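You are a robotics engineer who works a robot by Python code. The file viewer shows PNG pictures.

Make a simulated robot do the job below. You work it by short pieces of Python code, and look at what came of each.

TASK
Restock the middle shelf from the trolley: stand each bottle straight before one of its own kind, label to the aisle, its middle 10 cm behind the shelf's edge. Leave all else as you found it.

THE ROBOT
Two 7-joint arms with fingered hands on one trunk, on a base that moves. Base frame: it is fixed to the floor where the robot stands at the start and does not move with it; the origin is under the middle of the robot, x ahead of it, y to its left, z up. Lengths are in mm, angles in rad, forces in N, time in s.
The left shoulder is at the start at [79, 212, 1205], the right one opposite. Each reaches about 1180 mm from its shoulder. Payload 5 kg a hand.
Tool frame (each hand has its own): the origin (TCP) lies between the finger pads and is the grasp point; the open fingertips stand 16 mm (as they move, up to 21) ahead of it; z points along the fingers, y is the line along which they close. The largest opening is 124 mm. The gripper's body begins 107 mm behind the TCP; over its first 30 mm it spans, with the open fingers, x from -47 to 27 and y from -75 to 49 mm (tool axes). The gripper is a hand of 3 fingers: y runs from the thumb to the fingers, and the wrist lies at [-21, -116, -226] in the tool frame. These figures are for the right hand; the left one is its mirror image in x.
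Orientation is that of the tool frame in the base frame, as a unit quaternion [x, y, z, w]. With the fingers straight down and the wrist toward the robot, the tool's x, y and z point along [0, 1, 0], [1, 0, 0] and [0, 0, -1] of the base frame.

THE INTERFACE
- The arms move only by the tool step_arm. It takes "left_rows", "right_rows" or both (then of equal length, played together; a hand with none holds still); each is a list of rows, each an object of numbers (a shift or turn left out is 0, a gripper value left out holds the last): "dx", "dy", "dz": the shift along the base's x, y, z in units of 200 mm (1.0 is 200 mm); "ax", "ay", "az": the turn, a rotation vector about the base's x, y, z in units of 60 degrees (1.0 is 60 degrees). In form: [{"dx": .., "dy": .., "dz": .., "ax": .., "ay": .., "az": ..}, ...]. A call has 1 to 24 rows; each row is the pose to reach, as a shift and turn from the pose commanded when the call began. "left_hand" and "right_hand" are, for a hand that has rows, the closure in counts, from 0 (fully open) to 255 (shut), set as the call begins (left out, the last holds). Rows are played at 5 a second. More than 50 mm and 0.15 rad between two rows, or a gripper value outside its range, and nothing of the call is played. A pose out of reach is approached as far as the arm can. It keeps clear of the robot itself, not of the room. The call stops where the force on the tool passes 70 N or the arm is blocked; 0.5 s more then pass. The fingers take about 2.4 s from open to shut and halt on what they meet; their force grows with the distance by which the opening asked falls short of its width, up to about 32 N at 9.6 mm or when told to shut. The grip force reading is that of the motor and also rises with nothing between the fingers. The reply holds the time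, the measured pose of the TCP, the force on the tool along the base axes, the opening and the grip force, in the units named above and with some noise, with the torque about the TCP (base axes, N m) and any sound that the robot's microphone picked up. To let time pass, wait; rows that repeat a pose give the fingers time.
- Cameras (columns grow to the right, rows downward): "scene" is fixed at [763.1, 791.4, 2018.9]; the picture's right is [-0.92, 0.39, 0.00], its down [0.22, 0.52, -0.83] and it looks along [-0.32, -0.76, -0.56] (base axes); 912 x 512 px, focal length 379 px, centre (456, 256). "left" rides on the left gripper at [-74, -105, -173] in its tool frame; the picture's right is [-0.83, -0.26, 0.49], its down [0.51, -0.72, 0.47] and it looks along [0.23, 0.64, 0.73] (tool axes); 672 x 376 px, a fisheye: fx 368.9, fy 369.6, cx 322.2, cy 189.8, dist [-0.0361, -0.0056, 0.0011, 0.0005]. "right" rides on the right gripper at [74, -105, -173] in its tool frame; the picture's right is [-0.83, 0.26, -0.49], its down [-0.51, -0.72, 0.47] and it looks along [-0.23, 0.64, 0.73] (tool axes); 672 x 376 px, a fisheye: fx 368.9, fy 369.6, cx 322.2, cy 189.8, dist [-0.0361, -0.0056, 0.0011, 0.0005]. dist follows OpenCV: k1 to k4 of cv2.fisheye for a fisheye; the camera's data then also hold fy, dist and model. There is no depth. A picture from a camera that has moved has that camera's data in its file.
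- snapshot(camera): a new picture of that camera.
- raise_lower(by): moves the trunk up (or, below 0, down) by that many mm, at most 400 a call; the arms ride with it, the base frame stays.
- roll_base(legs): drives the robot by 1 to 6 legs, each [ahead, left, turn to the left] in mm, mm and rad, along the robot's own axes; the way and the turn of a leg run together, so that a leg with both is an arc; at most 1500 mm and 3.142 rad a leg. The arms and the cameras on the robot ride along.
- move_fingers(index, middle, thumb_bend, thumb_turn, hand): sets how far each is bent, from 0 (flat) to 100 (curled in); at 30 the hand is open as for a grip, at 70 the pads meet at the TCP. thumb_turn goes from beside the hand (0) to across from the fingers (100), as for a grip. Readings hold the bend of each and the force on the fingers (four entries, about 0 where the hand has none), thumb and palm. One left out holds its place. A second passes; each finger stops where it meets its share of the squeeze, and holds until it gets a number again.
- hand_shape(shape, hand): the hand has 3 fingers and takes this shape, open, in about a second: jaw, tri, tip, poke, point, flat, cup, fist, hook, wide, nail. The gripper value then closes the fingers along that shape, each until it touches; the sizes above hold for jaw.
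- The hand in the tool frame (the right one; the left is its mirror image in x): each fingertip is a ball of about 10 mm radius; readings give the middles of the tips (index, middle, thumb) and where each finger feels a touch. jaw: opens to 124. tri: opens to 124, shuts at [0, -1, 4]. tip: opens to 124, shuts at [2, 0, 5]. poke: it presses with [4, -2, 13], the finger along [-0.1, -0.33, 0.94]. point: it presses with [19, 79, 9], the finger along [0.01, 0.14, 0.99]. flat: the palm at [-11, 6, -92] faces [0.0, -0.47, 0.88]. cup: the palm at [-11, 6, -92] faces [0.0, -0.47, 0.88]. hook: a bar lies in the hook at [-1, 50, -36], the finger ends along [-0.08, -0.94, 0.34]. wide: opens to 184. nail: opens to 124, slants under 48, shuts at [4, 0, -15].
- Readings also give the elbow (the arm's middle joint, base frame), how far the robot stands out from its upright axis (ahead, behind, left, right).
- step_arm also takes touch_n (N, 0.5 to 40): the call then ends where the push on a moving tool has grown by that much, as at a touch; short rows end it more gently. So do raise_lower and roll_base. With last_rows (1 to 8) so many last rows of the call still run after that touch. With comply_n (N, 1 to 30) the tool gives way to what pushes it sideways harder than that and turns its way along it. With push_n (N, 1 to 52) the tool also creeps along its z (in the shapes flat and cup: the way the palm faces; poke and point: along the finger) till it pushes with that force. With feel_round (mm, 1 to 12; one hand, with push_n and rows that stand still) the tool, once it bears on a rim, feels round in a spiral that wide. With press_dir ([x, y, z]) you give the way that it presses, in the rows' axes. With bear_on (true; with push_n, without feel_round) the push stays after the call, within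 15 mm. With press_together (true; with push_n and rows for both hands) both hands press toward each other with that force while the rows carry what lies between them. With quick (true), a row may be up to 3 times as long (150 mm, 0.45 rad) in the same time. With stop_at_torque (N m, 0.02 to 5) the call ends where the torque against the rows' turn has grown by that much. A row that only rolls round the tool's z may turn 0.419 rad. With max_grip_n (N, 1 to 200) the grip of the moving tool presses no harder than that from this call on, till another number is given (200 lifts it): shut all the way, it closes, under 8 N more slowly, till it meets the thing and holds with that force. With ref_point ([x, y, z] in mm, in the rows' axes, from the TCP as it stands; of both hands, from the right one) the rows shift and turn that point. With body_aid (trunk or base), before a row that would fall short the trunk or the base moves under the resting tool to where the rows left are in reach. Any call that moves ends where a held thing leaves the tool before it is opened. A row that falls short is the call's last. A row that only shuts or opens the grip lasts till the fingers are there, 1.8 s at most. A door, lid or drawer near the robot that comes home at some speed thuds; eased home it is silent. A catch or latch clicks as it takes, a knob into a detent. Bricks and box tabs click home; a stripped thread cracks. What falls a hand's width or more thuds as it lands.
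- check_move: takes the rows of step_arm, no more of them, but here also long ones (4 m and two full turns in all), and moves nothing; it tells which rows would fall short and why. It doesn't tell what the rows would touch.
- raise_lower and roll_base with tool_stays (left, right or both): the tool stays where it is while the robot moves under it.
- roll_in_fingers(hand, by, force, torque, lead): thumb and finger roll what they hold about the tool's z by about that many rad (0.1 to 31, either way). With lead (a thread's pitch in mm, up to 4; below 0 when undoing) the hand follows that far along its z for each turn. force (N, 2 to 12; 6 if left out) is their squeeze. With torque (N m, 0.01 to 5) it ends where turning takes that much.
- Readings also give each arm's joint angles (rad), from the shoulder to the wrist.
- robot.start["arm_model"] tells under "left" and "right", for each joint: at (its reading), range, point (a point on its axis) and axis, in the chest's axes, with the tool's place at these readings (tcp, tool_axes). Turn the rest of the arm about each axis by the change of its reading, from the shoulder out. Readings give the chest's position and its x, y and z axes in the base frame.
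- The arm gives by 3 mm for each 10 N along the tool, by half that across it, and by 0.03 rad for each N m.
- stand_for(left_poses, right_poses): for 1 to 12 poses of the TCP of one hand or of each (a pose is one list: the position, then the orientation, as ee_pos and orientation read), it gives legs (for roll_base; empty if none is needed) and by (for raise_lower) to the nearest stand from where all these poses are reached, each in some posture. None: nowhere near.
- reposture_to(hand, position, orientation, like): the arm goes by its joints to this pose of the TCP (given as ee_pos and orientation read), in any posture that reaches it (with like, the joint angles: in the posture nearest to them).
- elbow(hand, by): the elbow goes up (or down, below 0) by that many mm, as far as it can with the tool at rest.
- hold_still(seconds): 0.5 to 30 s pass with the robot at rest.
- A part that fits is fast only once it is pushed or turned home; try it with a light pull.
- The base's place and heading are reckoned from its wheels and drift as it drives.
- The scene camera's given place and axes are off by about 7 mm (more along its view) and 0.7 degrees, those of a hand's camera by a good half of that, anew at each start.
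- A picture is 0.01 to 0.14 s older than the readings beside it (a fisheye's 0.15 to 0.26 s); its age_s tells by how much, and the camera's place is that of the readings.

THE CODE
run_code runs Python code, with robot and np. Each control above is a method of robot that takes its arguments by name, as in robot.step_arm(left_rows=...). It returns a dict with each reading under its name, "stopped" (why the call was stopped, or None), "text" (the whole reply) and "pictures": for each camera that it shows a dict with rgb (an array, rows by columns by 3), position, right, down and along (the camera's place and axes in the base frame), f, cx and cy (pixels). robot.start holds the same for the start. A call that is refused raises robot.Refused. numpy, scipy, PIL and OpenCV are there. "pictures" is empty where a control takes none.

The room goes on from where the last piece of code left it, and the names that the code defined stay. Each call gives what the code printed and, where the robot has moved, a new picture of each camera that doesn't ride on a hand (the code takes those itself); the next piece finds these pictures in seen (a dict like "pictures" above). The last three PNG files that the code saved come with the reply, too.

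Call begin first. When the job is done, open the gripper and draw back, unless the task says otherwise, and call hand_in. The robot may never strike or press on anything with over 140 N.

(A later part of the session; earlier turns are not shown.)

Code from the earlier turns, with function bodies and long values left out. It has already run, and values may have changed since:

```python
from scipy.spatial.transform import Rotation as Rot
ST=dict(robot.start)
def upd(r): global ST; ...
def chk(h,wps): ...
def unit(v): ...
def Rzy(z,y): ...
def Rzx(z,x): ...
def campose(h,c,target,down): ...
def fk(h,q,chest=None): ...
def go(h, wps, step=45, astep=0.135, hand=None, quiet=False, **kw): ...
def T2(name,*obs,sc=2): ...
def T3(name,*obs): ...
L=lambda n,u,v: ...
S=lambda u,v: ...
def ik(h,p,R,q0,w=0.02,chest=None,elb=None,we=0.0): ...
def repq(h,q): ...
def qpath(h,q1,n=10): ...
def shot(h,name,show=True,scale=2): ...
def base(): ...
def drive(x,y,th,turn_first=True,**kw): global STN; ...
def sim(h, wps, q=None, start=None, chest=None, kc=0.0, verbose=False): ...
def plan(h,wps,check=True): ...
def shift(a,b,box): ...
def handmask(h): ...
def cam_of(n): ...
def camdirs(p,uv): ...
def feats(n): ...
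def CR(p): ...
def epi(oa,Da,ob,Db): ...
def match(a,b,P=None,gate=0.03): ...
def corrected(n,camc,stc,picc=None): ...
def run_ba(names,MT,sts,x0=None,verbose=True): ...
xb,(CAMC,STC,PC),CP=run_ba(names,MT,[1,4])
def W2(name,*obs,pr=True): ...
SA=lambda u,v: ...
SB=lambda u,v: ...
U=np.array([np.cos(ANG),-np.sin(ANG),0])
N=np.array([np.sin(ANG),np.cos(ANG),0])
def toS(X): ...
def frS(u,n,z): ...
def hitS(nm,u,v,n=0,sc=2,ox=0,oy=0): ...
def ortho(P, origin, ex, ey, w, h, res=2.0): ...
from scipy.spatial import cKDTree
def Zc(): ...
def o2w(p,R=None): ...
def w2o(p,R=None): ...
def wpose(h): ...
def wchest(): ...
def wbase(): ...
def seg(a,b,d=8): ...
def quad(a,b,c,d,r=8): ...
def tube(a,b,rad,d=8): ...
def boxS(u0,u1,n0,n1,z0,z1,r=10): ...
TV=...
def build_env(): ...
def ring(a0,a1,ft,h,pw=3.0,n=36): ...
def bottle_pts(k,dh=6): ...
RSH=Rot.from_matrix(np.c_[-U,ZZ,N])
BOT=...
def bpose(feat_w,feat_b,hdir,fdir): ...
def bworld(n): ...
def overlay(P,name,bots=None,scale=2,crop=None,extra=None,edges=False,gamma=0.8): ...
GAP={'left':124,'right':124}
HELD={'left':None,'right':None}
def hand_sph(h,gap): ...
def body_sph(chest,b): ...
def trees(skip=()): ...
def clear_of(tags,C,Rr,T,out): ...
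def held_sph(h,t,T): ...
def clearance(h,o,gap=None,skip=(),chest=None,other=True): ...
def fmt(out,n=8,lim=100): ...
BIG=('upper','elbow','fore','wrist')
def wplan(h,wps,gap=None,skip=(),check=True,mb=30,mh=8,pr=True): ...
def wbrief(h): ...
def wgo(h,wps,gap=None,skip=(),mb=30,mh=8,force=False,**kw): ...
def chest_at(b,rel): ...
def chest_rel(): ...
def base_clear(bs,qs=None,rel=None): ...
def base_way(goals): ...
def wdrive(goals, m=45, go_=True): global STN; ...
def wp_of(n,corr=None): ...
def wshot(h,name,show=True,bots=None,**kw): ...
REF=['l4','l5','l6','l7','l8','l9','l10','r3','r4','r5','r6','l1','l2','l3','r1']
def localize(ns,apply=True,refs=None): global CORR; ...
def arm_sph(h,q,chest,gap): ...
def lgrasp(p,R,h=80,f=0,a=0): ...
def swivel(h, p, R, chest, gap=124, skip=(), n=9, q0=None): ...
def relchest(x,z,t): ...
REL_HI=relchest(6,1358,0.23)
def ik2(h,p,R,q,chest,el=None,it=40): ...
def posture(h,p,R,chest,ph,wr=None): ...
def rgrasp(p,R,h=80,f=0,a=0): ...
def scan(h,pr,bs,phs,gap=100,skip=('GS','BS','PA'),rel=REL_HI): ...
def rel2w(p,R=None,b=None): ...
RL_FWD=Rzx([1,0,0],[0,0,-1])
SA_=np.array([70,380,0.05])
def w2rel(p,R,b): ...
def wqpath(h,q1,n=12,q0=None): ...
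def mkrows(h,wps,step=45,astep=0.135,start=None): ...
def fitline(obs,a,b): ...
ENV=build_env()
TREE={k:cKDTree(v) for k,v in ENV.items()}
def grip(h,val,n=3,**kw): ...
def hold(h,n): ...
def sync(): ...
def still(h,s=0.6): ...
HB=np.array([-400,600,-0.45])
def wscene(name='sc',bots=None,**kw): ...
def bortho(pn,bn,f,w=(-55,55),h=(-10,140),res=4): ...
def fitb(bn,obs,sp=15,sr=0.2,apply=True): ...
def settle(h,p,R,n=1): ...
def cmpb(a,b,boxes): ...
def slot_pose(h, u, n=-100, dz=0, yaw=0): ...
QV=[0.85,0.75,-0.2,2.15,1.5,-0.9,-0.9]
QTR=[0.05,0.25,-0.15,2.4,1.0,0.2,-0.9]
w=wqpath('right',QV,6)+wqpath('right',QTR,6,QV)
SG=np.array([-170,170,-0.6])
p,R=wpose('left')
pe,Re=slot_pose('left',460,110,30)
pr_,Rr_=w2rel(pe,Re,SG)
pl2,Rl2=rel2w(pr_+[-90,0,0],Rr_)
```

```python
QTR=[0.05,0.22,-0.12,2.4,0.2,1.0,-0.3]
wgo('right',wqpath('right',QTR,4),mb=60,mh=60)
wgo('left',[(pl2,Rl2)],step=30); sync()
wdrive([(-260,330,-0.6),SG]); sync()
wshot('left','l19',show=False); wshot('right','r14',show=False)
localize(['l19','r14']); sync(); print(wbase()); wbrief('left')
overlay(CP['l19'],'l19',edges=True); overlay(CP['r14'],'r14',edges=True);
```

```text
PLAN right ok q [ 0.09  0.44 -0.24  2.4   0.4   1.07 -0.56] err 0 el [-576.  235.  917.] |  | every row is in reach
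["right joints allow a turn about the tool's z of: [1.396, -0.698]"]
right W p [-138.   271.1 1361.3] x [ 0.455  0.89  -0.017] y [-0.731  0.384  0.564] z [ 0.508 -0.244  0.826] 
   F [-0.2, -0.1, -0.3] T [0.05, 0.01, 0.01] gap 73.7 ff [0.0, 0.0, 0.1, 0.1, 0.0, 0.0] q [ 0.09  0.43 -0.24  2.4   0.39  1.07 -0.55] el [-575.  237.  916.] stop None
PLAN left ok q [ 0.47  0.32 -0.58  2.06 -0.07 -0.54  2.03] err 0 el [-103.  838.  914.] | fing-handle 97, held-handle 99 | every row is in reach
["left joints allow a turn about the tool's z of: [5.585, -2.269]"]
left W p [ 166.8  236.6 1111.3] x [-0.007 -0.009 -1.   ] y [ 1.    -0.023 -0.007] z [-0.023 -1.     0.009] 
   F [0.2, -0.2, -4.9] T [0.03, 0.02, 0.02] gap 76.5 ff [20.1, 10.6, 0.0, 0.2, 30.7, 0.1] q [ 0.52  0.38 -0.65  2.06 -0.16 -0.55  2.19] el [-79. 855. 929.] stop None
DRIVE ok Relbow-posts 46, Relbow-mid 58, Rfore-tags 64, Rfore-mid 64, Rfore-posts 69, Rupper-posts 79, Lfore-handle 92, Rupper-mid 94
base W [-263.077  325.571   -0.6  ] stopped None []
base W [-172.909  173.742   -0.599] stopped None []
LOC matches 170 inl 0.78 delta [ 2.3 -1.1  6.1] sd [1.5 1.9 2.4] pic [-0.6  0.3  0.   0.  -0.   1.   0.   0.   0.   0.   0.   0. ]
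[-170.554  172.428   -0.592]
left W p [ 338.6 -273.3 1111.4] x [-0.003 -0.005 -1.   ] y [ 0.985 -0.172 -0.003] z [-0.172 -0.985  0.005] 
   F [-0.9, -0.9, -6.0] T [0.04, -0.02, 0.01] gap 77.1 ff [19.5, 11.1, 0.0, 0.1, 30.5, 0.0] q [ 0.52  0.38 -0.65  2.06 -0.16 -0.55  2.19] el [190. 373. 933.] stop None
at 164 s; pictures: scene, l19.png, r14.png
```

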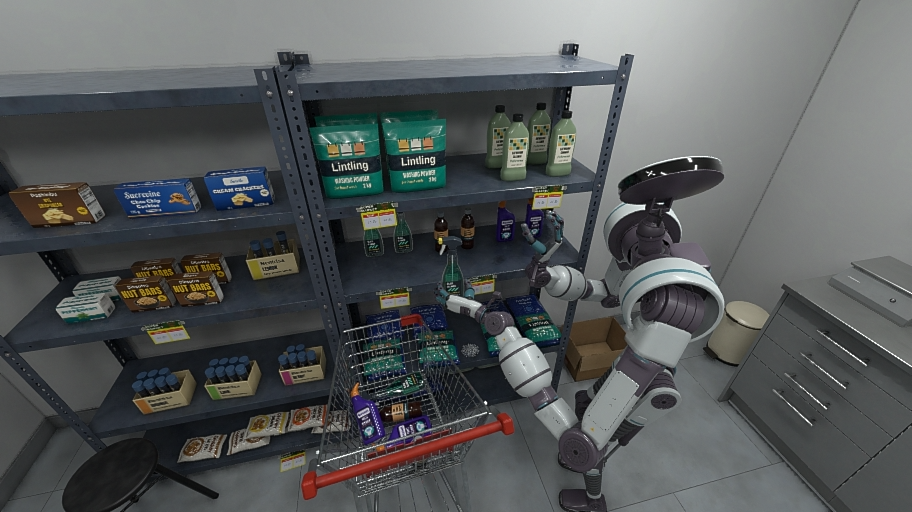

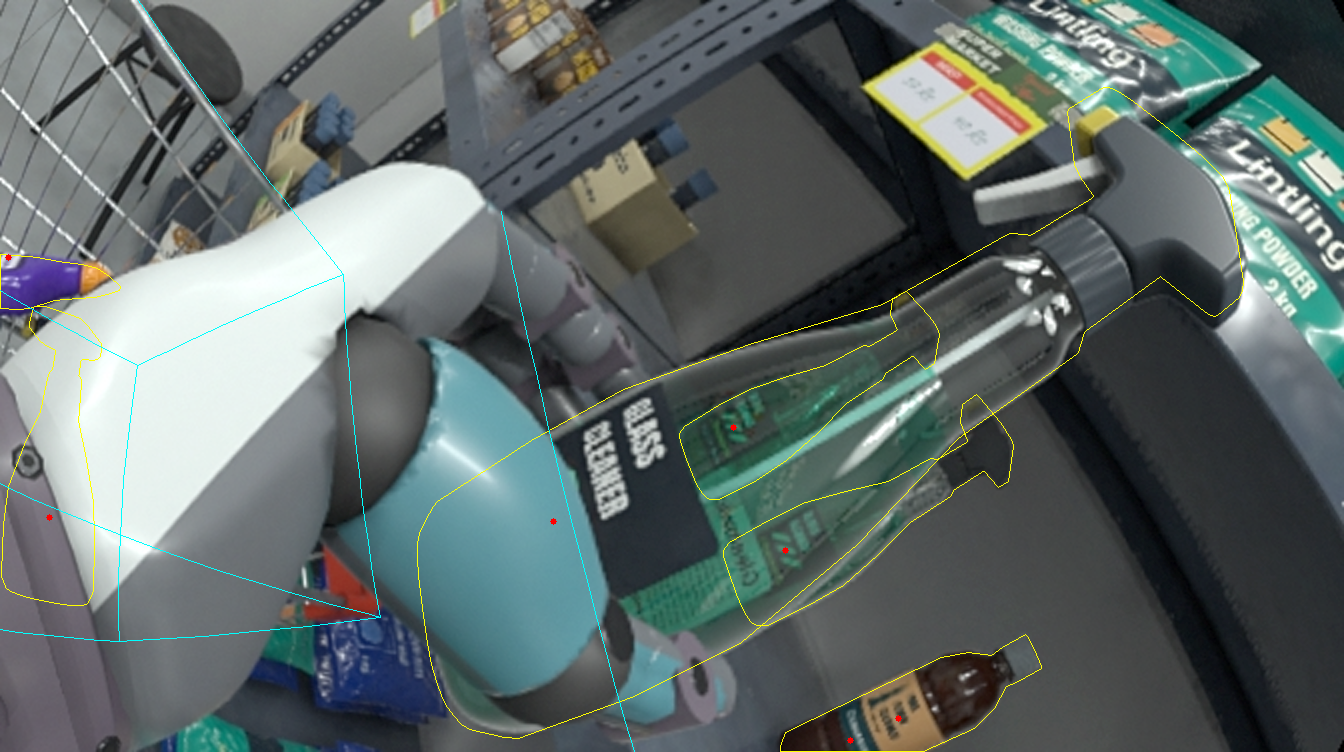

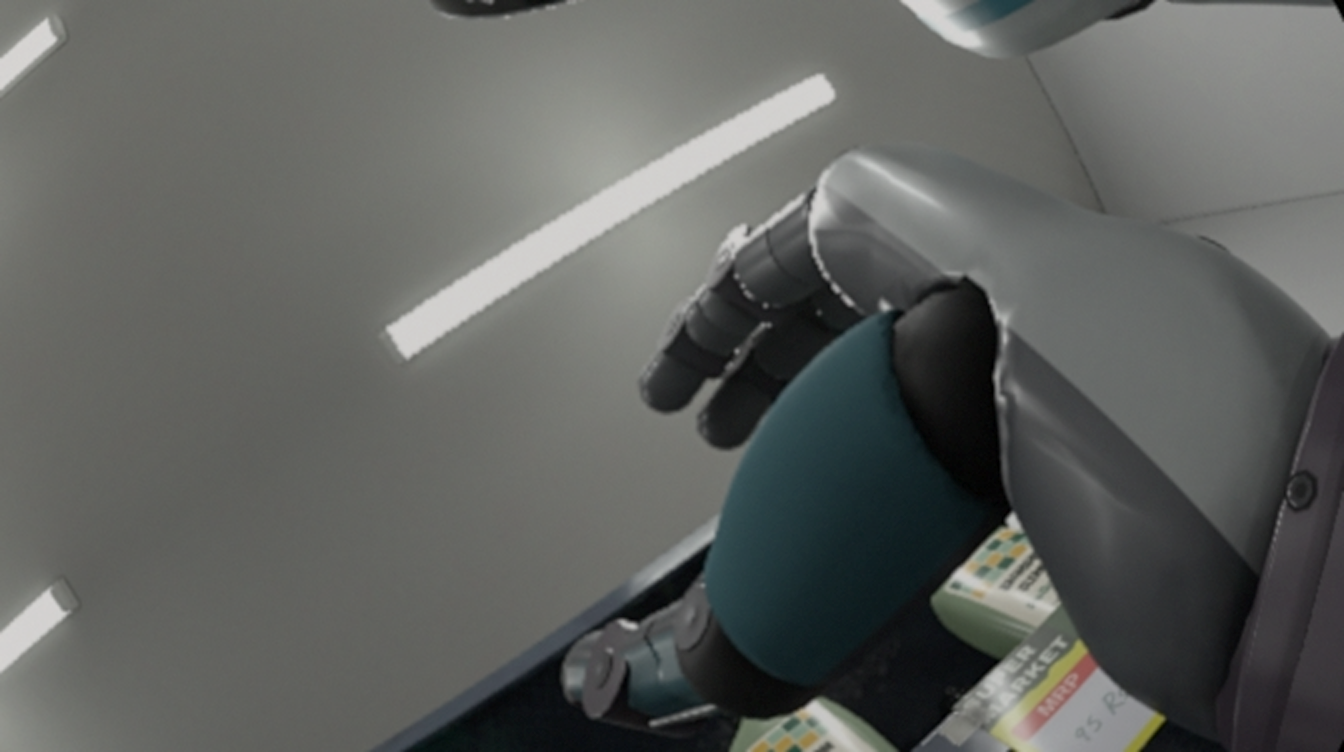

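```python
fitb('GS',[('l19','glass',643,433),('l19','clean',606,472),('l19','TR',718,553),('l19','noz',1098,127),('l19','col',1083,272),('l19','trig',982,208)],sp=2,sr=0.02)
hold('left','GS'); print(HELD['left'][1],HELD['left'][2].as_matrix())
wgo('left',[slot_pose('left',455,70,22),slot_pose('left',470,-100,18),slot_pose('left',526,-100,15)],step=25,mb=35); sync()
wshot('left','l20',show=False); localize(['l20']); sync(); overlay(CP['l20'],'l20',edges=True); print(toS(BOT['GS'][1]))
wscene('s5',scale=5,crop=(350,190,520,320));
```

```text
fit GS shift [-1.9  0.3 -2.1] rot deg [-0.3 -2.1 -0.7] sd [0.7 0.3 1. ] [0.5 0.8 0.3] res [ 0.7  0.4 -1.3 -0.8  1.1  1.   2.   1.   0.4 -0.5 -3.1 -1. ]
   base [ 339.1 -278.4 1039.9] up [-0.012 -0.002  1.   ] label [0.21  0.978 0.004]
[71.493  1.603  4.463] [[ 0.013 -1.    -0.01 ]
 [-0.999 -0.014  0.039]
 [-0.039  0.009 -0.999]]
PLAN left ok q [ 0.87 -0.11 -0.57  1.23 -0.22 -0.29  2.05] err 0 el [183.  97. 994.] | held-mid 16, palm-mid 45, held-tags 47, held-upper 53, palm-tags 53, fing-mid 55, thumb-mid 64, fing-tags 64 | every row is in reach
["left joints allow a turn about the tool's z of: [1.571, -2.793]"]
left W p [ 439.8 -543.6 1096.8] x [-0.014 -0.008 -1.   ] y [ 0.991 -0.13  -0.012] z [-0.13  -0.991  0.01 ] 
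   F [-0.5, -0.9, -5.3] T [0.02, -0.02, -0.05] gap 77.0 ff [19.4, 11.0, 0.0, 0.0, 30.3, 0.0] q [ 0.94 -0.03 -0.73  1.22 -0.42 -0.33  2.43] el [ 220.  111. 1012.] stop None
LOC matches 33 inl 0.82 delta [-6.  -9.7  7.8] sd [4.1 4.9 4.5] pic [ 0.9  1.3  0.1 -0.  -0.  -0.3]
[ 526.56  -106.071 1024.94 ]
at 168 s; pictures: scene, l20.png, s5.png
```

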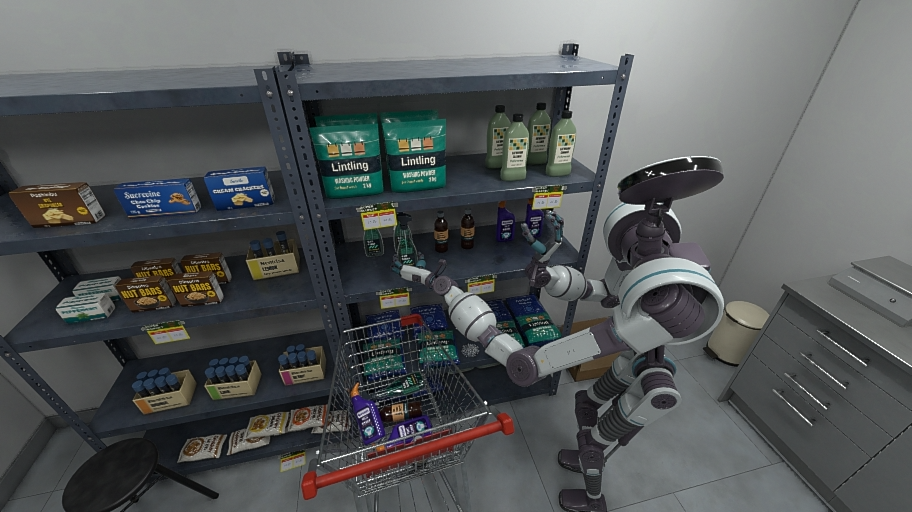

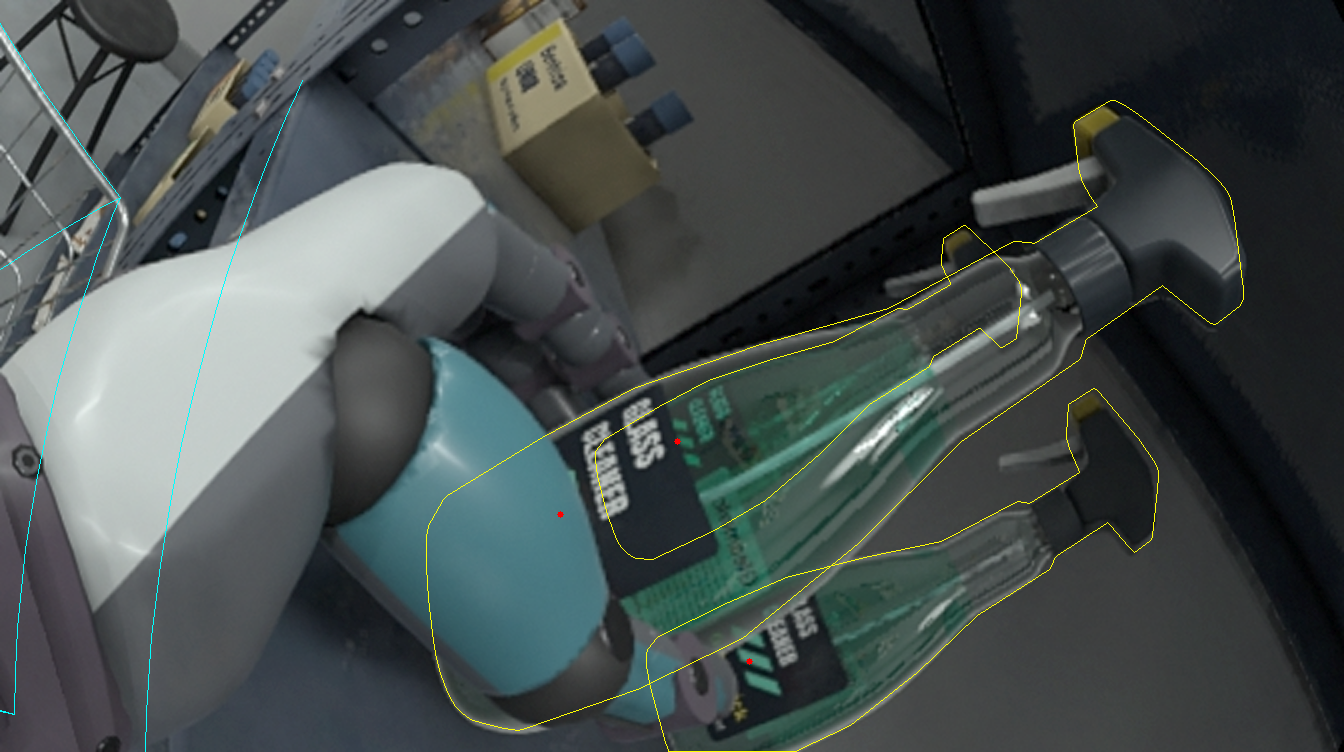

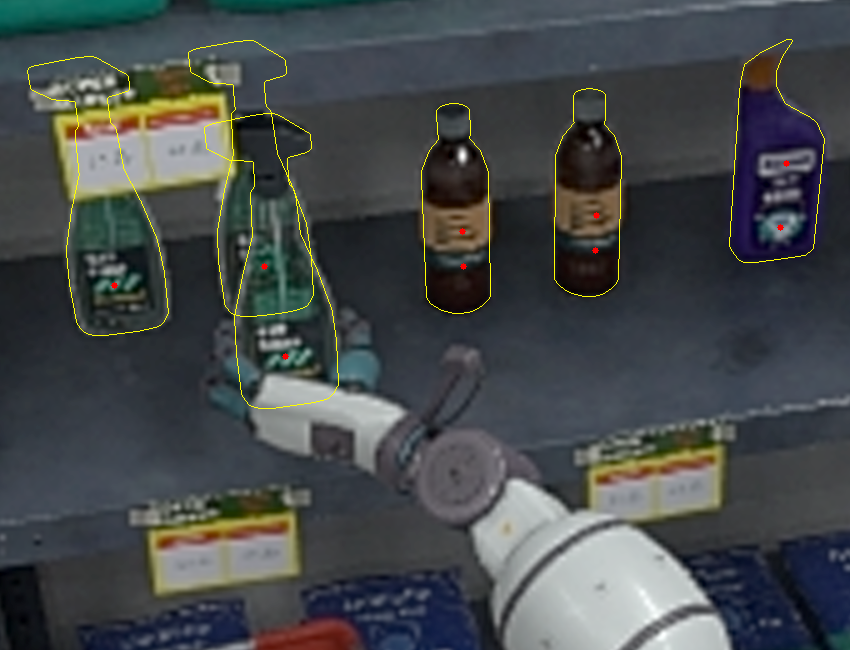

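```python
localize(['l19','l20']); sync(); print(toS(BOT['GS'][1]))
pp,Rp=slot_pose('left',526,-100,8); go('left',[w2o(pp,Rp)],quiet=True); sync(); print(toS(BOT['GS'][1]),BOT['GS'][2].as_matrix()[:,1]); still('left')
def lower(h,depth=16,tn=3.0,step=2.0):
    n=int(depth/step); rows=[dict(dz=-step*(i+1)/200) for i in range(n)]
    r=upd(robot.step_arm(**{h+'_rows':rows},touch_n=tn)); sync(); nme=HELD[h][0]
    print('stop',r['stopped'],'base',toS(BOT[nme][1]).round(1),'up',BOT[nme][2].as_matrix()[:,1].round(3)); still(h); print(ST[h+'_mean force'])
lower('left')
```

```text
LOC matches 203 inl 0.79 delta [ 5.7  8.6 -7. ] sd [1.4 1.7 1.8] pic [-0.8  0.3 -0.3 -0.   0.4  0.9  0.4  1.5  0.4  0.  -0.4  0.1]
[ 526.525 -101.734 1024.94 ]
["left joints allow a turn about the tool's z of: [1.571, -2.793]"]
[ 527.389 -100.354 1018.44 ] [-0.001  0.001  1.   ]
left mean F [-0.3, -0.5, -5.2] T [0.0, 0.0, 0.05] gap 77.0 ff [19.4, 11.1, 0.1, 0.1, 30.1, 0.0]
stop stopped in row 8 (left hand): the force on the tool changed by as much as was asked; the commanded pose now lies on the row's line, as far along as the tool got base [ 524.5  -98.7 1008.2] up [-0.001  0.001  1.   ]
left mean F [-1.0, 0.5, -3.0] T [-0.03, -0.04, -0.01] gap 77.1 ff [19.9, 10.5, 0.1, 0.0, 31.0, 0.1]
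[-0.71, 0.33, -2.22]
at 172 s; pictures: scene
```

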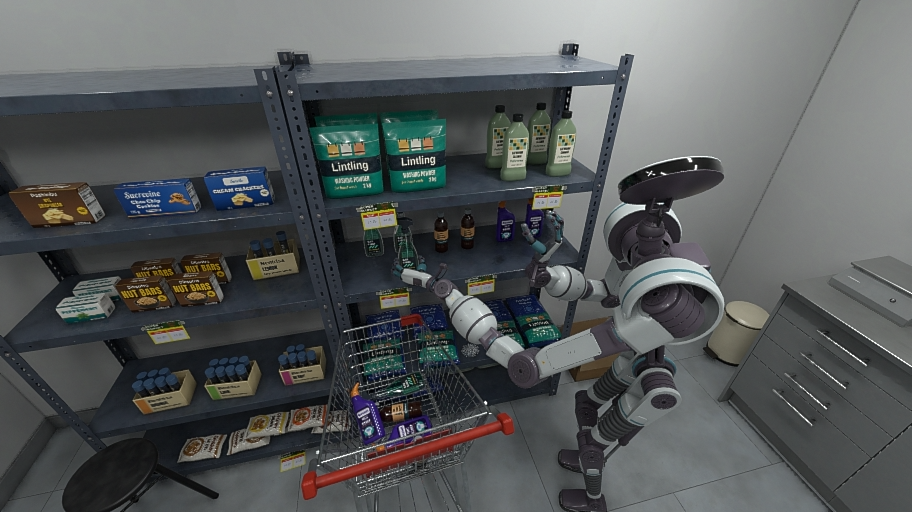

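```python
upd(robot.step_arm(left_rows=[dict(dz=-1/200)]*2)); still('left'); sync()
grip('left',70,n=3); HELD['left']=None; grip('left',0,n=3); wshot('left','l21')
p,R=wpose('left')
wgo('left',[(p+N*60+[0,0,3],R),(p+N*170-U*30+[0,0,25],R)],step=20,mb=35,touch_n=5); wshot('left','l22')
wscene('s5',scale=5,crop=(350,190,520,320));
```

```text
left mean F [-0.5, 0.1, -1.4] T [-0.02, -0.09, 0.03] gap 77.1 ff [19.9, 10.6, 0.0, 0.0, 31.1, 0.0]
left gap 91.0 gf 0.0 ff [0.0, 0.0, 0.0, 0.1, 0.0, 0.0] F [-0.1, 0.5, -0.4] T [0.0, 0.0, 0.01] tips [[-8.1, 55.1, 4.9], [15.0, 55.3, 5.2], [0.6, -56.5, 2.9]] stop None
left gap 117.1 gf 0.1 ff [0.0, 0.0, 0.0, 0.0, 0.0, 0.1] F [-0.2, 0.2, 0.9] T [0.02, -0.02, 0.01] tips [[-9.1, 70.6, 4.6], [15.4, 72.4, 3.9], [0.1, -71.4, 2.7]] stop None
PLAN left ok q [ 0.74  0.28 -0.69  1.71 -0.18 -0.45  2.27] err 0 el [241. 280. 962.] | fing-GS 18, thumb-GS 20, fing-mid 40, palm-mid 41, elbow-handle 46, palm-tags 48, fing-tags 49, thumb-mid 53 | every row is in reach
["left joints allow a turn about the tool's z of: [5.76, -2.269]"]
left W p [ 438.6 -370.5 1103.1] x [-0.015 -0.008 -1.   ] y [ 0.992 -0.127 -0.014] z [-0.127 -0.992  0.01 ] 
   F [-0.9, 0.5, -0.3] T [-0.01, -0.01, -0.01] gap 117.1 ff [0.1, 0.1, 0.0, 0.1, 0.0, 0.0] q [ 0.8   0.34 -0.79  1.71 -0.28 -0.47  2.47] el [267. 291. 982.] stop None
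at 187 s; pictures: scene, l21.png, l22.png, s5.png
```

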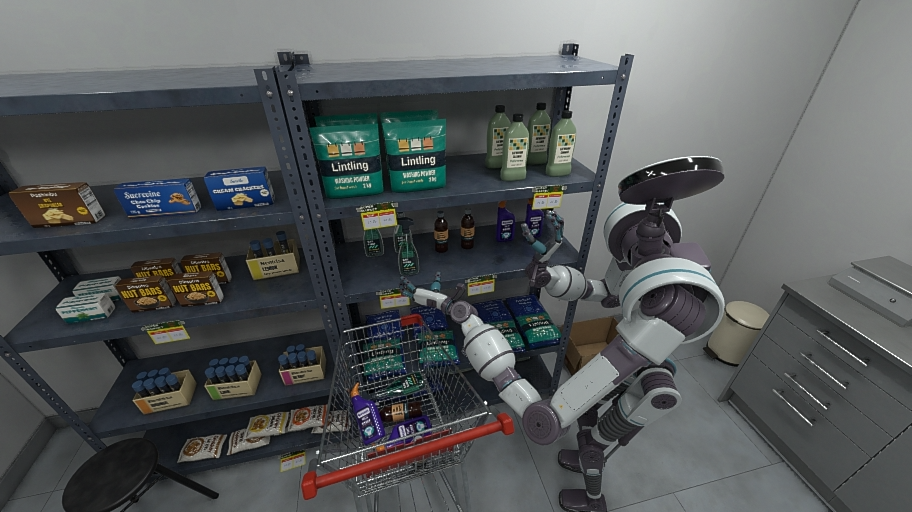

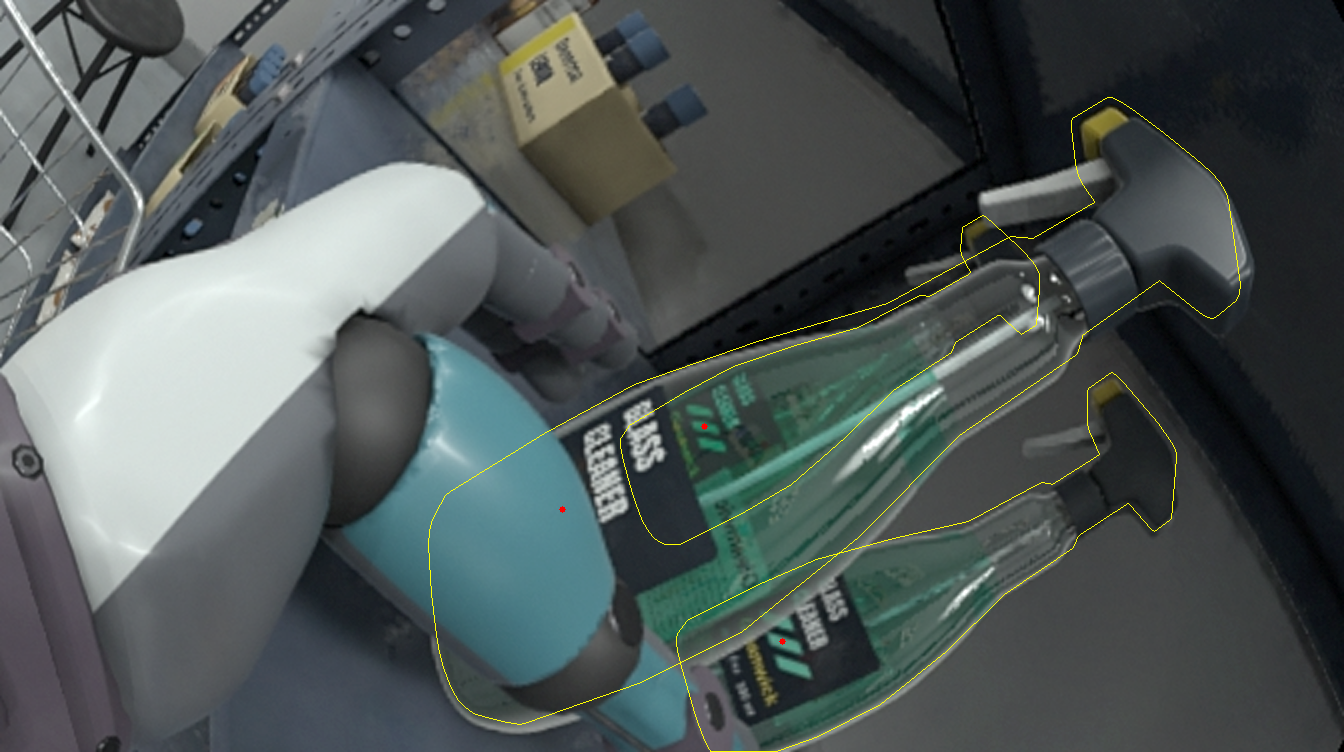

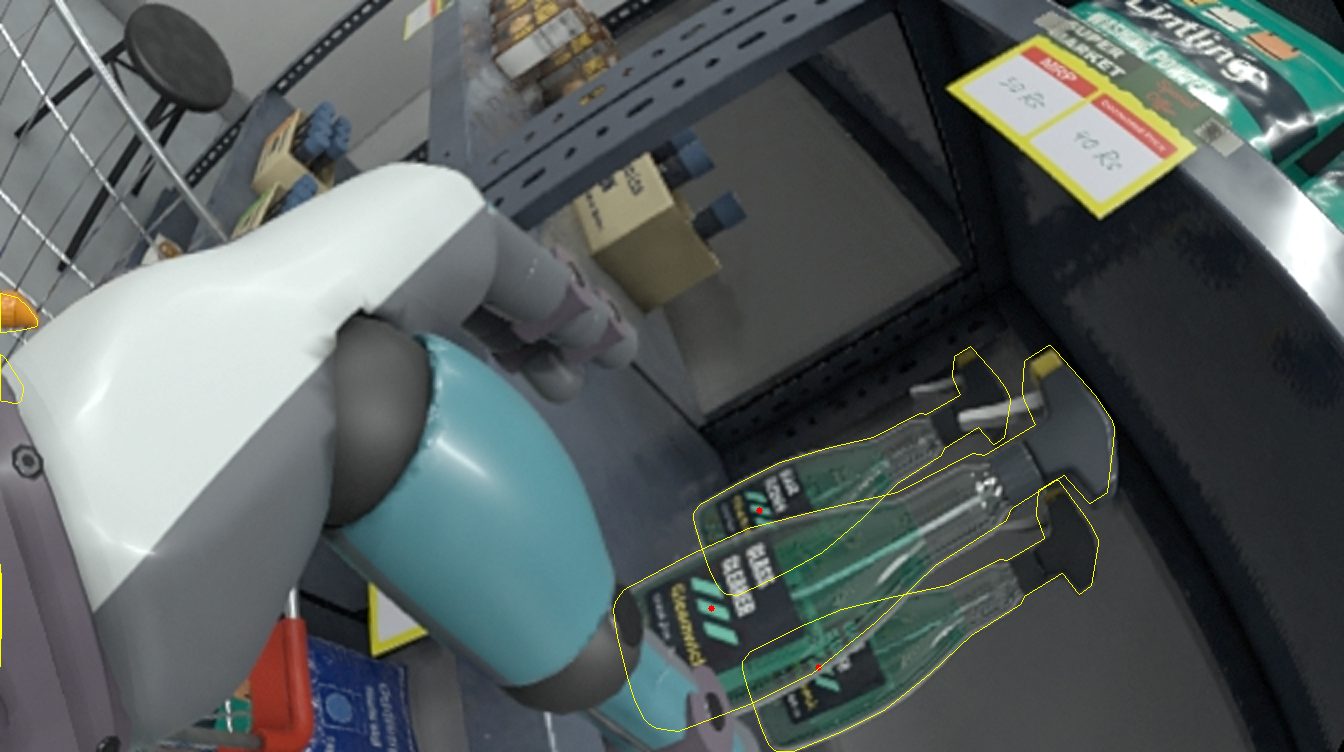

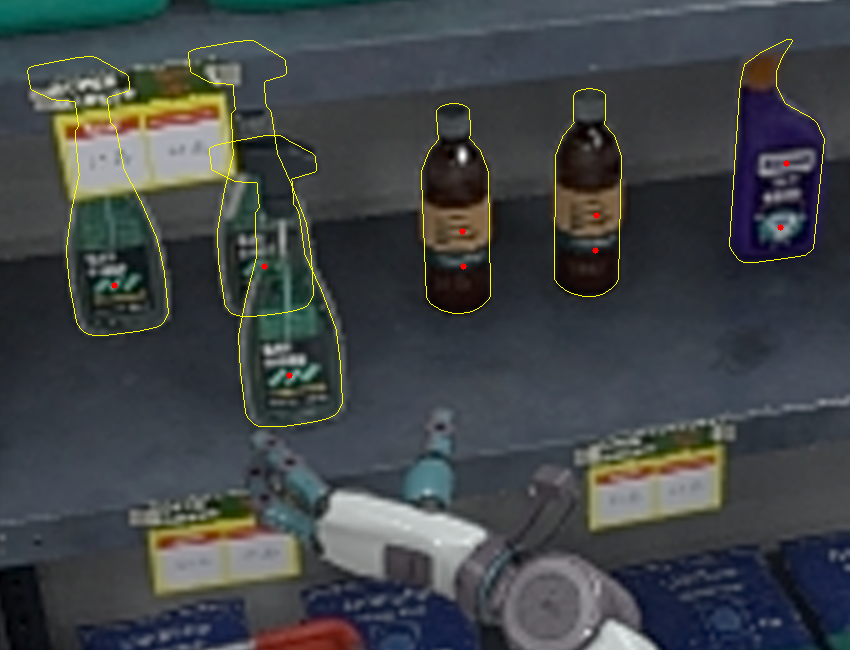

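```python
BOT['GS']=('G',frS(524,-99,1009),RSH); GAP['left']=124
print(fmt(base_clear([wbase()]),5,140))
wdrive([(-330,330,-0.6),HB],m=20)
PARK_L=([640,300,1260],RL_FWD)
wgo('left',[rel2w(*PARK_L)])
QV=[0.85,0.75,-0.2,2.15,1.0,-0.6,-0.5]
k,p,R=BOT['BS']; Rb=Rzy([0,0.3,-0.95],[1,0,0]); pb=p+R.apply([0,193,0]); print(pb)
for dz in(0,450): scan('right',(pb+[0,-50*(dz>0),dz],Rb),[tuple(SA_.tolist())],(1.0,1.4,1.8),60,())
```

```text
Lelbow-handle 20, Lfore-handle 42, Relbow-posts 47, Lfore-tr_near 50, Lupper-handle 58
DRIVE ok Lelbow-handle 20, Lfore-handle 42, Relbow-posts 47, Lfore-tr_near 50, Lupper-handle 58, Relbow-mid 59, Lfore-tr_back 59, Rfore-tags 66
base W [-337.016  329.95    -0.603] stopped None []
base W [-397.316  606.369   -0.448] stopped None []
PLAN left ok q [ 0.42  0.14 -0.15  2.39 -0.8  -1.26  2.1 ] err 0 el [-143.  788.  894.] | fing-handle 49, palm-handle 81 | every row is in reach
["left joints allow a turn about the tool's z of: [2.967, -1.571]"]
left W p [ 313.5  596.5 1259.2] x [-0.006 -0.002 -1.   ] y [ 0.437  0.9   -0.004] z [ 0.9   -0.437 -0.005] 
   F [-0.9, 0.6, 0.0] T [0.05, 0.0, -0.01] gap 117.0 ff [0.0, 0.0, 0.0, 0.0, 0.0, 0.0] q [ 0.49  0.44 -0.32  2.38 -0.74 -1.5   2.34] el [-63. 897. 944.] stop None
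[613.74   72.889 753.245]
  (70.0, 380.0, 0.05) 1.0 [0.0, 0.7, -0.1, 1.9, 0.7, -0.9, 0.5] [  77. -148.  995.] fore-tr_near -27, wrist-tr_near 29, palm-tr_near 41
  (70.0, 380.0, 0.05) 1.0 [0.0, 0.8, -0.1, 1.9, -2.4, 0.8, -2.6] [  82. -161. 1007.] fore-tr_near -24, wrist-tr_near 29, palm-tr_near 41
  (70.0, 380.0, 0.05) 1.4 [0.1, 1.0, -0.4, 1.9, 0.6, -0.6, 0.8] [ 135. -232. 1093.] fore-tr_near -5, wrist-tr_near 22, palm-tr_near 41
  (70.0, 380.0, 0.05) 1.4 [0.1, 1.0, -0.4, 1.9, -2.5, 0.6, -2.3] [ 135. -232. 1094.] fore-tr_near -5, wrist-tr_near 22, palm-tr_near 41
  (70.0, 380.0, 0.05) 1.8 [0.7, 1.3, -1.2, 1.9, 0.3, -0.5, 1.4] [ 222. -269. 1198.] wrist-tr_near 15, fore-tr_near 18, palm-tr_near 41
  (70.0, 380.0, 0.05) 1.8 [0.7, 1.3, -1.2, 1.9, -2.8, 0.5, -1.7] [ 222. -269. 1199.] wrist-tr_near 15, fore-tr_near 18, palm-tr_near 41
  (70.0, 380.0, 0.05) 1.0 [0.3, 1.2, 0.3, 2.3, 1.3, -1.5, 0.7] [ 184. -268. 1174.] elbow-upper 118, elbow-mid 128, elbow-tags 134
  (70.0, 380.0, 0.05) 1.0 [2.9, 1.7, -2.5, 2.3, 1.4, -1.1, 0.8] [ 141. -307. 1309.] elbow-upper 11, fore-upper 33, upper-upper 33
  (70.0, 380.0, 0.05) 1.4 [2.5, 1.7, -2.1, 2.3, 1.4, -1.1, 0.8] [ 136. -309. 1336.] elbow-upper 10, fore-upper 20, upper-upper 20
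  (70.0, 380.0, 0.05) 1.4 [-0.4, 1.5, 0.8, 2.3, 1.4, -1.1, 0.8] [ 138. -308. 1320.] elbow-upper 10, fore-upper 27, upper-upper 27
  (70.0, 380.0, 0.05) 1.4 [2.7, 1.7, -2.3, 2.3, -1.7, 1.1, -2.3] [ 137. -308. 1326.] elbow-upper 10, fore-upper 24, upper-upper 24
  (70.0, 380.0, 0.05) 1.8 [0.6, 1.8, -0.3, 2.3, 1.5, -0.7, 0.9] [ 124. -293. 1477.] elbow-upper 21, elbow-goods 31, fore-goods 45
  (70.0, 380.0, 0.05) 1.8 [0.6, 1.8, -0.3, 2.3, -1.6, 0.7, -2.3] [ 124. -293. 1477.] elbow-upper 21, elbow-goods 31, fore-goods 45
at 198 s; pictures: scene
```

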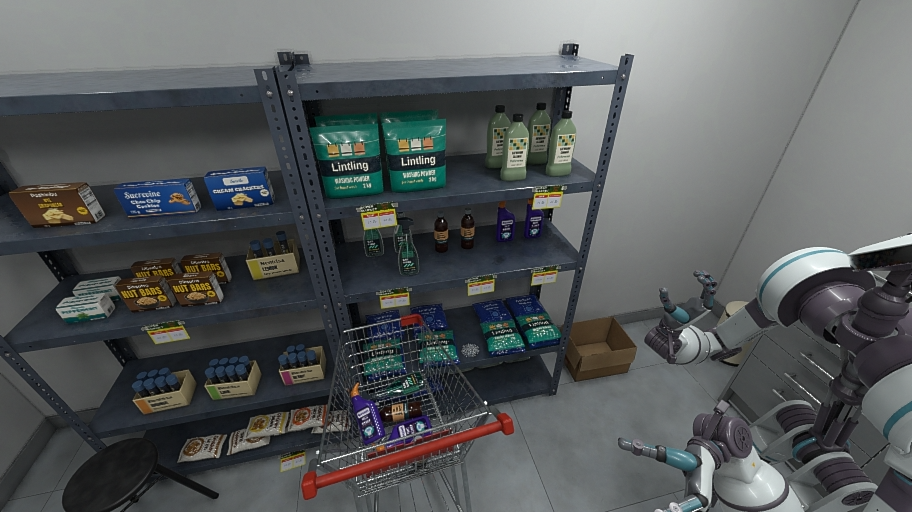

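```python
ch=chest_at(SA_,REL_HI); k,p,R=BOT['BS']; axb=R.as_matrix()[:,1]
for yaw in(20,35,50,180,160):
    for tilt in(0.25,0.45,0.65):
        y=np.array([np.cos(np.radians(yaw)),np.sin(np.radians(yaw)),0]); y=unit(y-axb*(y@axb)); x=np.cross(y,-axb); x=x*np.sign(x[1])
        Rb=Rzy(-axb*np.cos(tilt)+x*np.sin(tilt),y)
        qs=posture('right',pb,Rb,ch,1.6,[(1.0,-0.8,0.3),(2.0,-1.5,-2.5)])
        if qs:
            c=clearance('right',[(qs[0],)],56,('BS',),ch,False); print(yaw,tilt,qs[0].round(1).tolist(),fmt(c,6,100))
```

```text
20 0.25 [0.6, 1.2, -1.0, 1.9, 0.7, -0.7, 0.6] fing-tr_back -7, fing-seat 2, palm-tr_back 29, thumb-tr_back 32, fore-tr_near 32, palm-seat 32
20 0.45 [0.5, 1.2, -0.8, 1.8, 1.1, -0.6, 0.4] fing-tr_back -6, fing-seat 4, fore-tr_near 30, thumb-tr_back 31, thumb-seat 43, palm-tr_back 48
20 0.65 [0.4, 1.1, -0.8, 1.7, 1.5, -0.5, 0.0] fing-tr_back -5, fing-seat 4, fore-tr_near 21, thumb-tr_back 31, thumb-seat 42, palm-tr_back 65
35 0.25 [0.7, 1.2, -1.0, 1.8, 1.0, -0.7, 0.1] fing-seat -9, fing-tr_back -8, palm-tr_back 20, palm-seat 23, thumb-tr_back 40, fore-tr_near 46
35 0.45 [0.6, 1.1, -0.9, 1.7, 1.4, -0.7, -0.1] fing-tr_back -9, fing-seat -5, palm-tr_back 37, thumb-tr_back 40, palm-seat 40, fore-tr_near 48
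35 0.65 [0.6, 1.1, -0.9, 1.6, 1.8, -0.7, -0.3] fing-tr_back -8, fing-seat -3, thumb-tr_back 39, fore-tr_near 43, thumb-seat 51, palm-tr_back 51
50 0.25 [0.8, 1.1, -1.1, 1.8, 1.4, -0.8, -0.3] fing-seat -11, fing-tr_back -8, palm-tr_back 10, palm-seat 13, thumb-tr_back 47, thumb-seat 58
50 0.45 [0.8, 1.1, -1.1, 1.6, 1.7, -0.8, -0.5] fing-tr_back -11, fing-seat -7, palm-tr_back 22, palm-seat 26, thumb-tr_back 47, thumb-seat 58
50 0.65 [0.8, 1.1, -1.1, 1.5, 1.9, -0.9, -0.6] fing-seat -12, fing-tr_back -9, palm-tr_back 33, palm-seat 37, thumb-tr_back 46, thumb-seat 58
180 0.25 [1.2, 0.9, -1.5, 1.5, 1.6, -1.7, -2.5] fing-tr_back 4, wrist-tr_back 6, thumb-tr_back 13, fing-seat 15, fore-tr_back 20, palm-tr_back 21
180 0.45 [1.1, 0.9, -1.4, 1.4, 1.7, -1.6, -2.7] fing-tr_back 5, thumb-tr_back 12, fing-seat 15, thumb-seat 23, palm-tr_back 44, wrist-tr_back 47
180 0.65 [1.1, 0.9, -1.3, 1.4, 1.9, -1.6, -2.9] fing-tr_back 5, thumb-tr_back 12, fing-seat 16, thumb-seat 23, palm-tr_back 65, palm-seat 69
160 0.25 [1.1, 0.9, -1.4, 1.5, 1.7, -1.5, -2.3] fing-tr_back -7, fing-seat 3, palm-tr_back 15, palm-seat 18, thumb-tr_back 26, thumb-seat 37
160 0.45 [1.1, 1.0, -1.3, 1.5, 1.8, -1.4, -2.5] fing-tr_back -6, fing-seat 3, thumb-tr_back 25, thumb-seat 36, palm-tr_back 37, palm-seat 41
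160 0.65 [1.0, 1.0, -1.2, 1.5, 1.9, -1.4, -2.7] fing-tr_back -6, fing-seat 4, thumb-tr_back 25, thumb-seat 36, palm-tr_back 58, palm-seat 62
at 198 s; pictures: none, as the robot has not moved
```

```python
TV2=dict(TV); ENV['tr_back']=quad((447,80,545),(848,48,545),(908,138,965),(415,178,962)); TREE['tr_back']=cKDTree(ENV['tr_back'])
def bsgrasp(yaw,tilt,roll):
    y=np.array([np.cos(np.radians(yaw)),np.sin(np.radians(yaw)),0]); y=unit(y-axb*(y@axb)); x=np.cross(y,-axb); x=x*np.sign(x[1])
    return Rzy(-axb*np.cos(tilt)+x*np.sin(tilt),y)*Rot.from_rotvec([roll,0,0])
for b in [SA_,(120,380,0.05)]:
  ch=chest_at(b,REL_HI)
  for yaw in(0,12):
    for roll in(0.15,0.25):
      for ph in(1.4,1.8):
        Rb=bsgrasp(yaw,0.42,roll); qs=posture('right',pb,Rb,ch,ph,[(1.0,-0.8,0.3)])
        if qs:
            c=clearance('right',[(qs[0],)],52,('BS',),ch,False); print(b[0],yaw,roll,ph,qs[0].round(1).tolist(),fmt(c,7,100))
print(Rb.as_matrix().T)
```

```text
70.0 0 0.15 1.4 [0.3, 1.1, -0.6, 1.9, 0.7, -0.8, 0.8] fing-seat 13, fore-tr_near 15, fing-tr_back 16, thumb-seat 32, thumb-tr_back 34, cam-tr_back 37, palm-seat 56
70.0 0 0.15 1.8 [1.0, 1.2, -1.4, 1.9, 0.6, -0.6, 1.2] fing-seat 13, fing-tr_back 16, thumb-seat 32, thumb-tr_back 34, cam-tr_back 37, fore-tr_near 49, palm-seat 56
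70.0 0 0.25 1.4 [0.4, 1.1, -0.6, 1.9, 0.9, -0.9, 0.7] fing-seat 12, fing-tr_back 14, fore-tr_near 27, thumb-seat 33, thumb-tr_back 35, cam-tr_back 39, palm-seat 54
70.0 0 0.25 1.8 [1.1, 1.2, -1.5, 1.9, 0.9, -0.7, 1.0] fing-seat 12, fing-tr_back 14, thumb-seat 33, thumb-tr_back 35, cam-tr_back 39, palm-seat 54, palm-tr_back 58
70.0 12 0.15 1.4 [0.4, 1.1, -0.6, 1.9, 1.0, -0.8, 0.5] fing-seat 6, fing-tr_back 9, fore-tr_near 25, thumb-seat 39, thumb-tr_back 41, palm-seat 47, palm-tr_back 52
70.0 12 0.15 1.8 [1.0, 1.2, -1.5, 1.9, 1.0, -0.6, 0.8] fing-seat 6, fing-tr_back 9, thumb-seat 39, thumb-tr_back 41, palm-seat 47, palm-tr_back 52, cam-tr_back 53
70.0 12 0.25 1.4 [0.5, 1.0, -0.7, 1.8, 1.0, -0.9, 0.4] fing-seat 6, fing-tr_back 8, fore-tr_near 36, thumb-seat 41, thumb-tr_back 43, palm-seat 43, palm-tr_back 47
70.0 12 0.25 1.8 [1.1, 1.2, -1.5, 1.8, 1.1, -0.7, 0.6] fing-seat 6, fing-tr_back 8, thumb-seat 41, thumb-tr_back 43, palm-seat 43, palm-tr_back 47, cam-tr_back 50
120 0 0.15 1.4 [0.1, 1.1, -0.4, 2.0, 0.7, -0.8, 0.8] fing-seat 13, fore-tr_near 15, fing-tr_back 16, thumb-seat 32, thumb-tr_back 34, cam-tr_back 37, palm-seat 56
120 0 0.15 1.8 [0.7, 1.3, -1.2, 2.0, 0.6, -0.6, 1.2] fing-seat 13, fing-tr_back 16, thumb-seat 32, thumb-tr_back 34, cam-tr_back 37, fore-tr_near 50, wrist-tr_near 56
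120 0 0.25 1.4 [0.2, 1.1, -0.5, 2.0, 0.8, -0.9, 0.7] fing-seat 12, fing-tr_back 14, fore-tr_near 27, thumb-seat 33, thumb-tr_back 35, cam-tr_back 39, palm-seat 54
120 0 0.25 1.8 [0.9, 1.3, -1.3, 2.0, 0.8, -0.7, 1.1] fing-seat 12, fing-tr_back 14, thumb-seat 33, thumb-tr_back 35, cam-tr_back 39, palm-seat 54, palm-tr_back 58
120 12 0.15 1.4 [0.2, 1.1, -0.5, 2.0, 0.9, -0.9, 0.5] fing-seat 6, fing-tr_back 9, fore-tr_near 25, thumb-seat 39, thumb-tr_back 41, palm-seat 47, palm-tr_back 52
120 12 0.15 1.8 [0.8, 1.3, -1.3, 2.0, 0.8, -0.6, 0.8] fing-seat 6, fing-tr_back 9, thumb-seat 39, thumb-tr_back 41, palm-seat 47, palm-tr_back 52, cam-tr_back 53
120 12 0.25 1.4 [0.3, 1.1, -0.5, 1.9, 1.0, -0.9, 0.5] fing-seat 6, fing-tr_back 8, fore-tr_near 36, thumb-seat 41, thumb-tr_back 43, palm-seat 43, palm-tr_back 47
120 12 0.25 1.8 [0.9, 1.3, -1.4, 1.9, 1.0, -0.7, 0.7] fing-seat 6, fing-tr_back 8, thumb-seat 41, thumb-tr_back 43, palm-seat 43, palm-tr_back 47, cam-tr_back 50
[[-0.184  0.958  0.221]
 [ 0.927  0.244 -0.285]
 [-0.327  0.152 -0.933]]
at 198 s; pictures: none, as the robot has not moved
```

```python
SA2=np.array([70,425,0.05]); Rb=bsgrasp(3,0.42,0.2)
ph_,Rh_=rel2w(*w2rel([650,-10,1080],Rb,SA2))
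qs=posture('right',ph_,Rh_,wchest(),1.5,[(1.0,-0.8,0.3)]); print(qs)
w=wqpath('right',QV,5)+wqpath('right',qs[0],5,QV)
wgo('right',w,mb=60,mh=60,hand=150); GAP['right']=52
wdrive([(-200,520,0.05),SA2],go_=False)
```

```text
[array([ 0.589,  1.478, -0.388,  1.968,  1.487, -1.105,  0.478])]
PLAN right ok q [ 0.58  1.48 -0.38  1.97  1.49 -1.11  0.48] err 0 el [-627.  -46. 1311.] |  | every row is in reach
["right joints allow a turn about the tool's z of: [2.618, -3.316]"]
right W p [ -95.1  -52.9 1082.7] x [0.424 0.88  0.214] y [ 0.9   -0.383 -0.208] z [-0.101  0.281 -0.954] 
   F [0.4, 0.0, 0.1] T [0.0, 0.03, 0.03] gap 51.8 ff [0.0, 0.0, 0.0, 0.0, 0.0, 0.0] q [ 0.58  1.48 -0.37  1.97  1.49 -1.11  0.48] el [-629.  -44. 1314.] stop None
DRIVE ok Relbow-upper 68, Rupper-upper 82, Rfore-upper 82, Relbow-goods 92, Relbow-posts 100, Relbow-tags 100, Rupper-tags 107, Rfore-tags 107
at 206 s; pictures: scene
```

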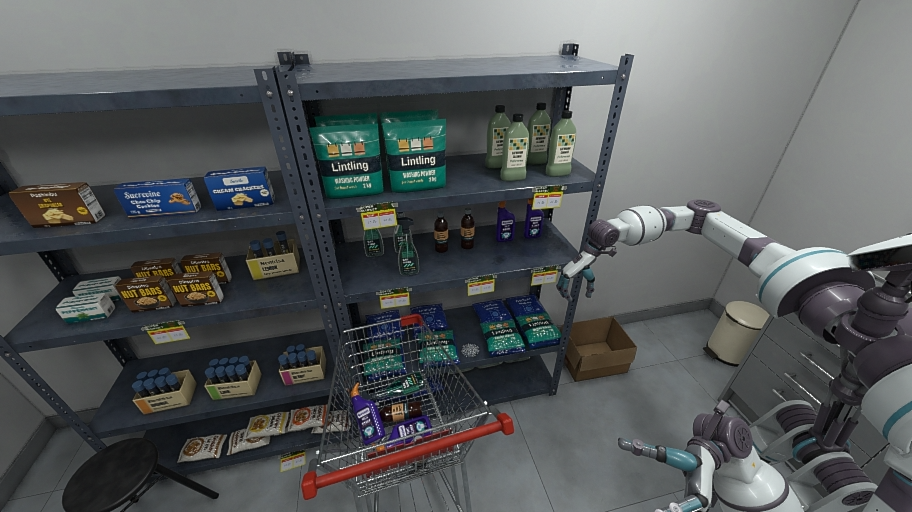

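```python
wdrive([(-200,520,0.05),SA2])
wshot('right','r15',show=False); wshot('left','l23',show=False)
REF2=REF+['l0','r0','r7','r8','r9','r10','l11']
localize(['r15','l23'],refs=REF2); print(wbase()); wbrief('right')
overlay(CP['r15'],'r15',edges=True);
```

```text
DRIVE ok Relbow-upper 68, Rupper-upper 82, Rfore-upper 82, Relbow-goods 92, Relbow-posts 100, Relbow-tags 100, Rupper-tags 107, Rfore-tags 107
base W [-201.565  521.578    0.038] stopped None []
base W [ 75.569 423.673   0.05 ] stopped None []
LOC matches 250 inl 0.81 delta [ 4.9 -0.3 -6.6] sd [1.  1.6 1.4] pic [ 0.4  1.5 -0.3  0.  -0.2 -0.7  0.   1.5  0.3 -0.   0.2  0.3]
[ 80.54  423.394   0.044]
right W p [ 658.2  -14.5 1082.5] x [-0.045  0.976  0.215] y [ 0.973  0.091 -0.21 ] z [-0.224  0.2   -0.954] 
   F [0.0, 0.1, -0.8] T [0.0, -0.02, -0.01] gap 51.8 ff [0.0, 0.0, 0.1, 0.1, 0.0, 0.0] q [ 0.58  1.48 -0.37  1.97  1.49 -1.11  0.48] el [ 190. -261. 1312.] stop None
at 215 s; pictures: scene, r15.png
```

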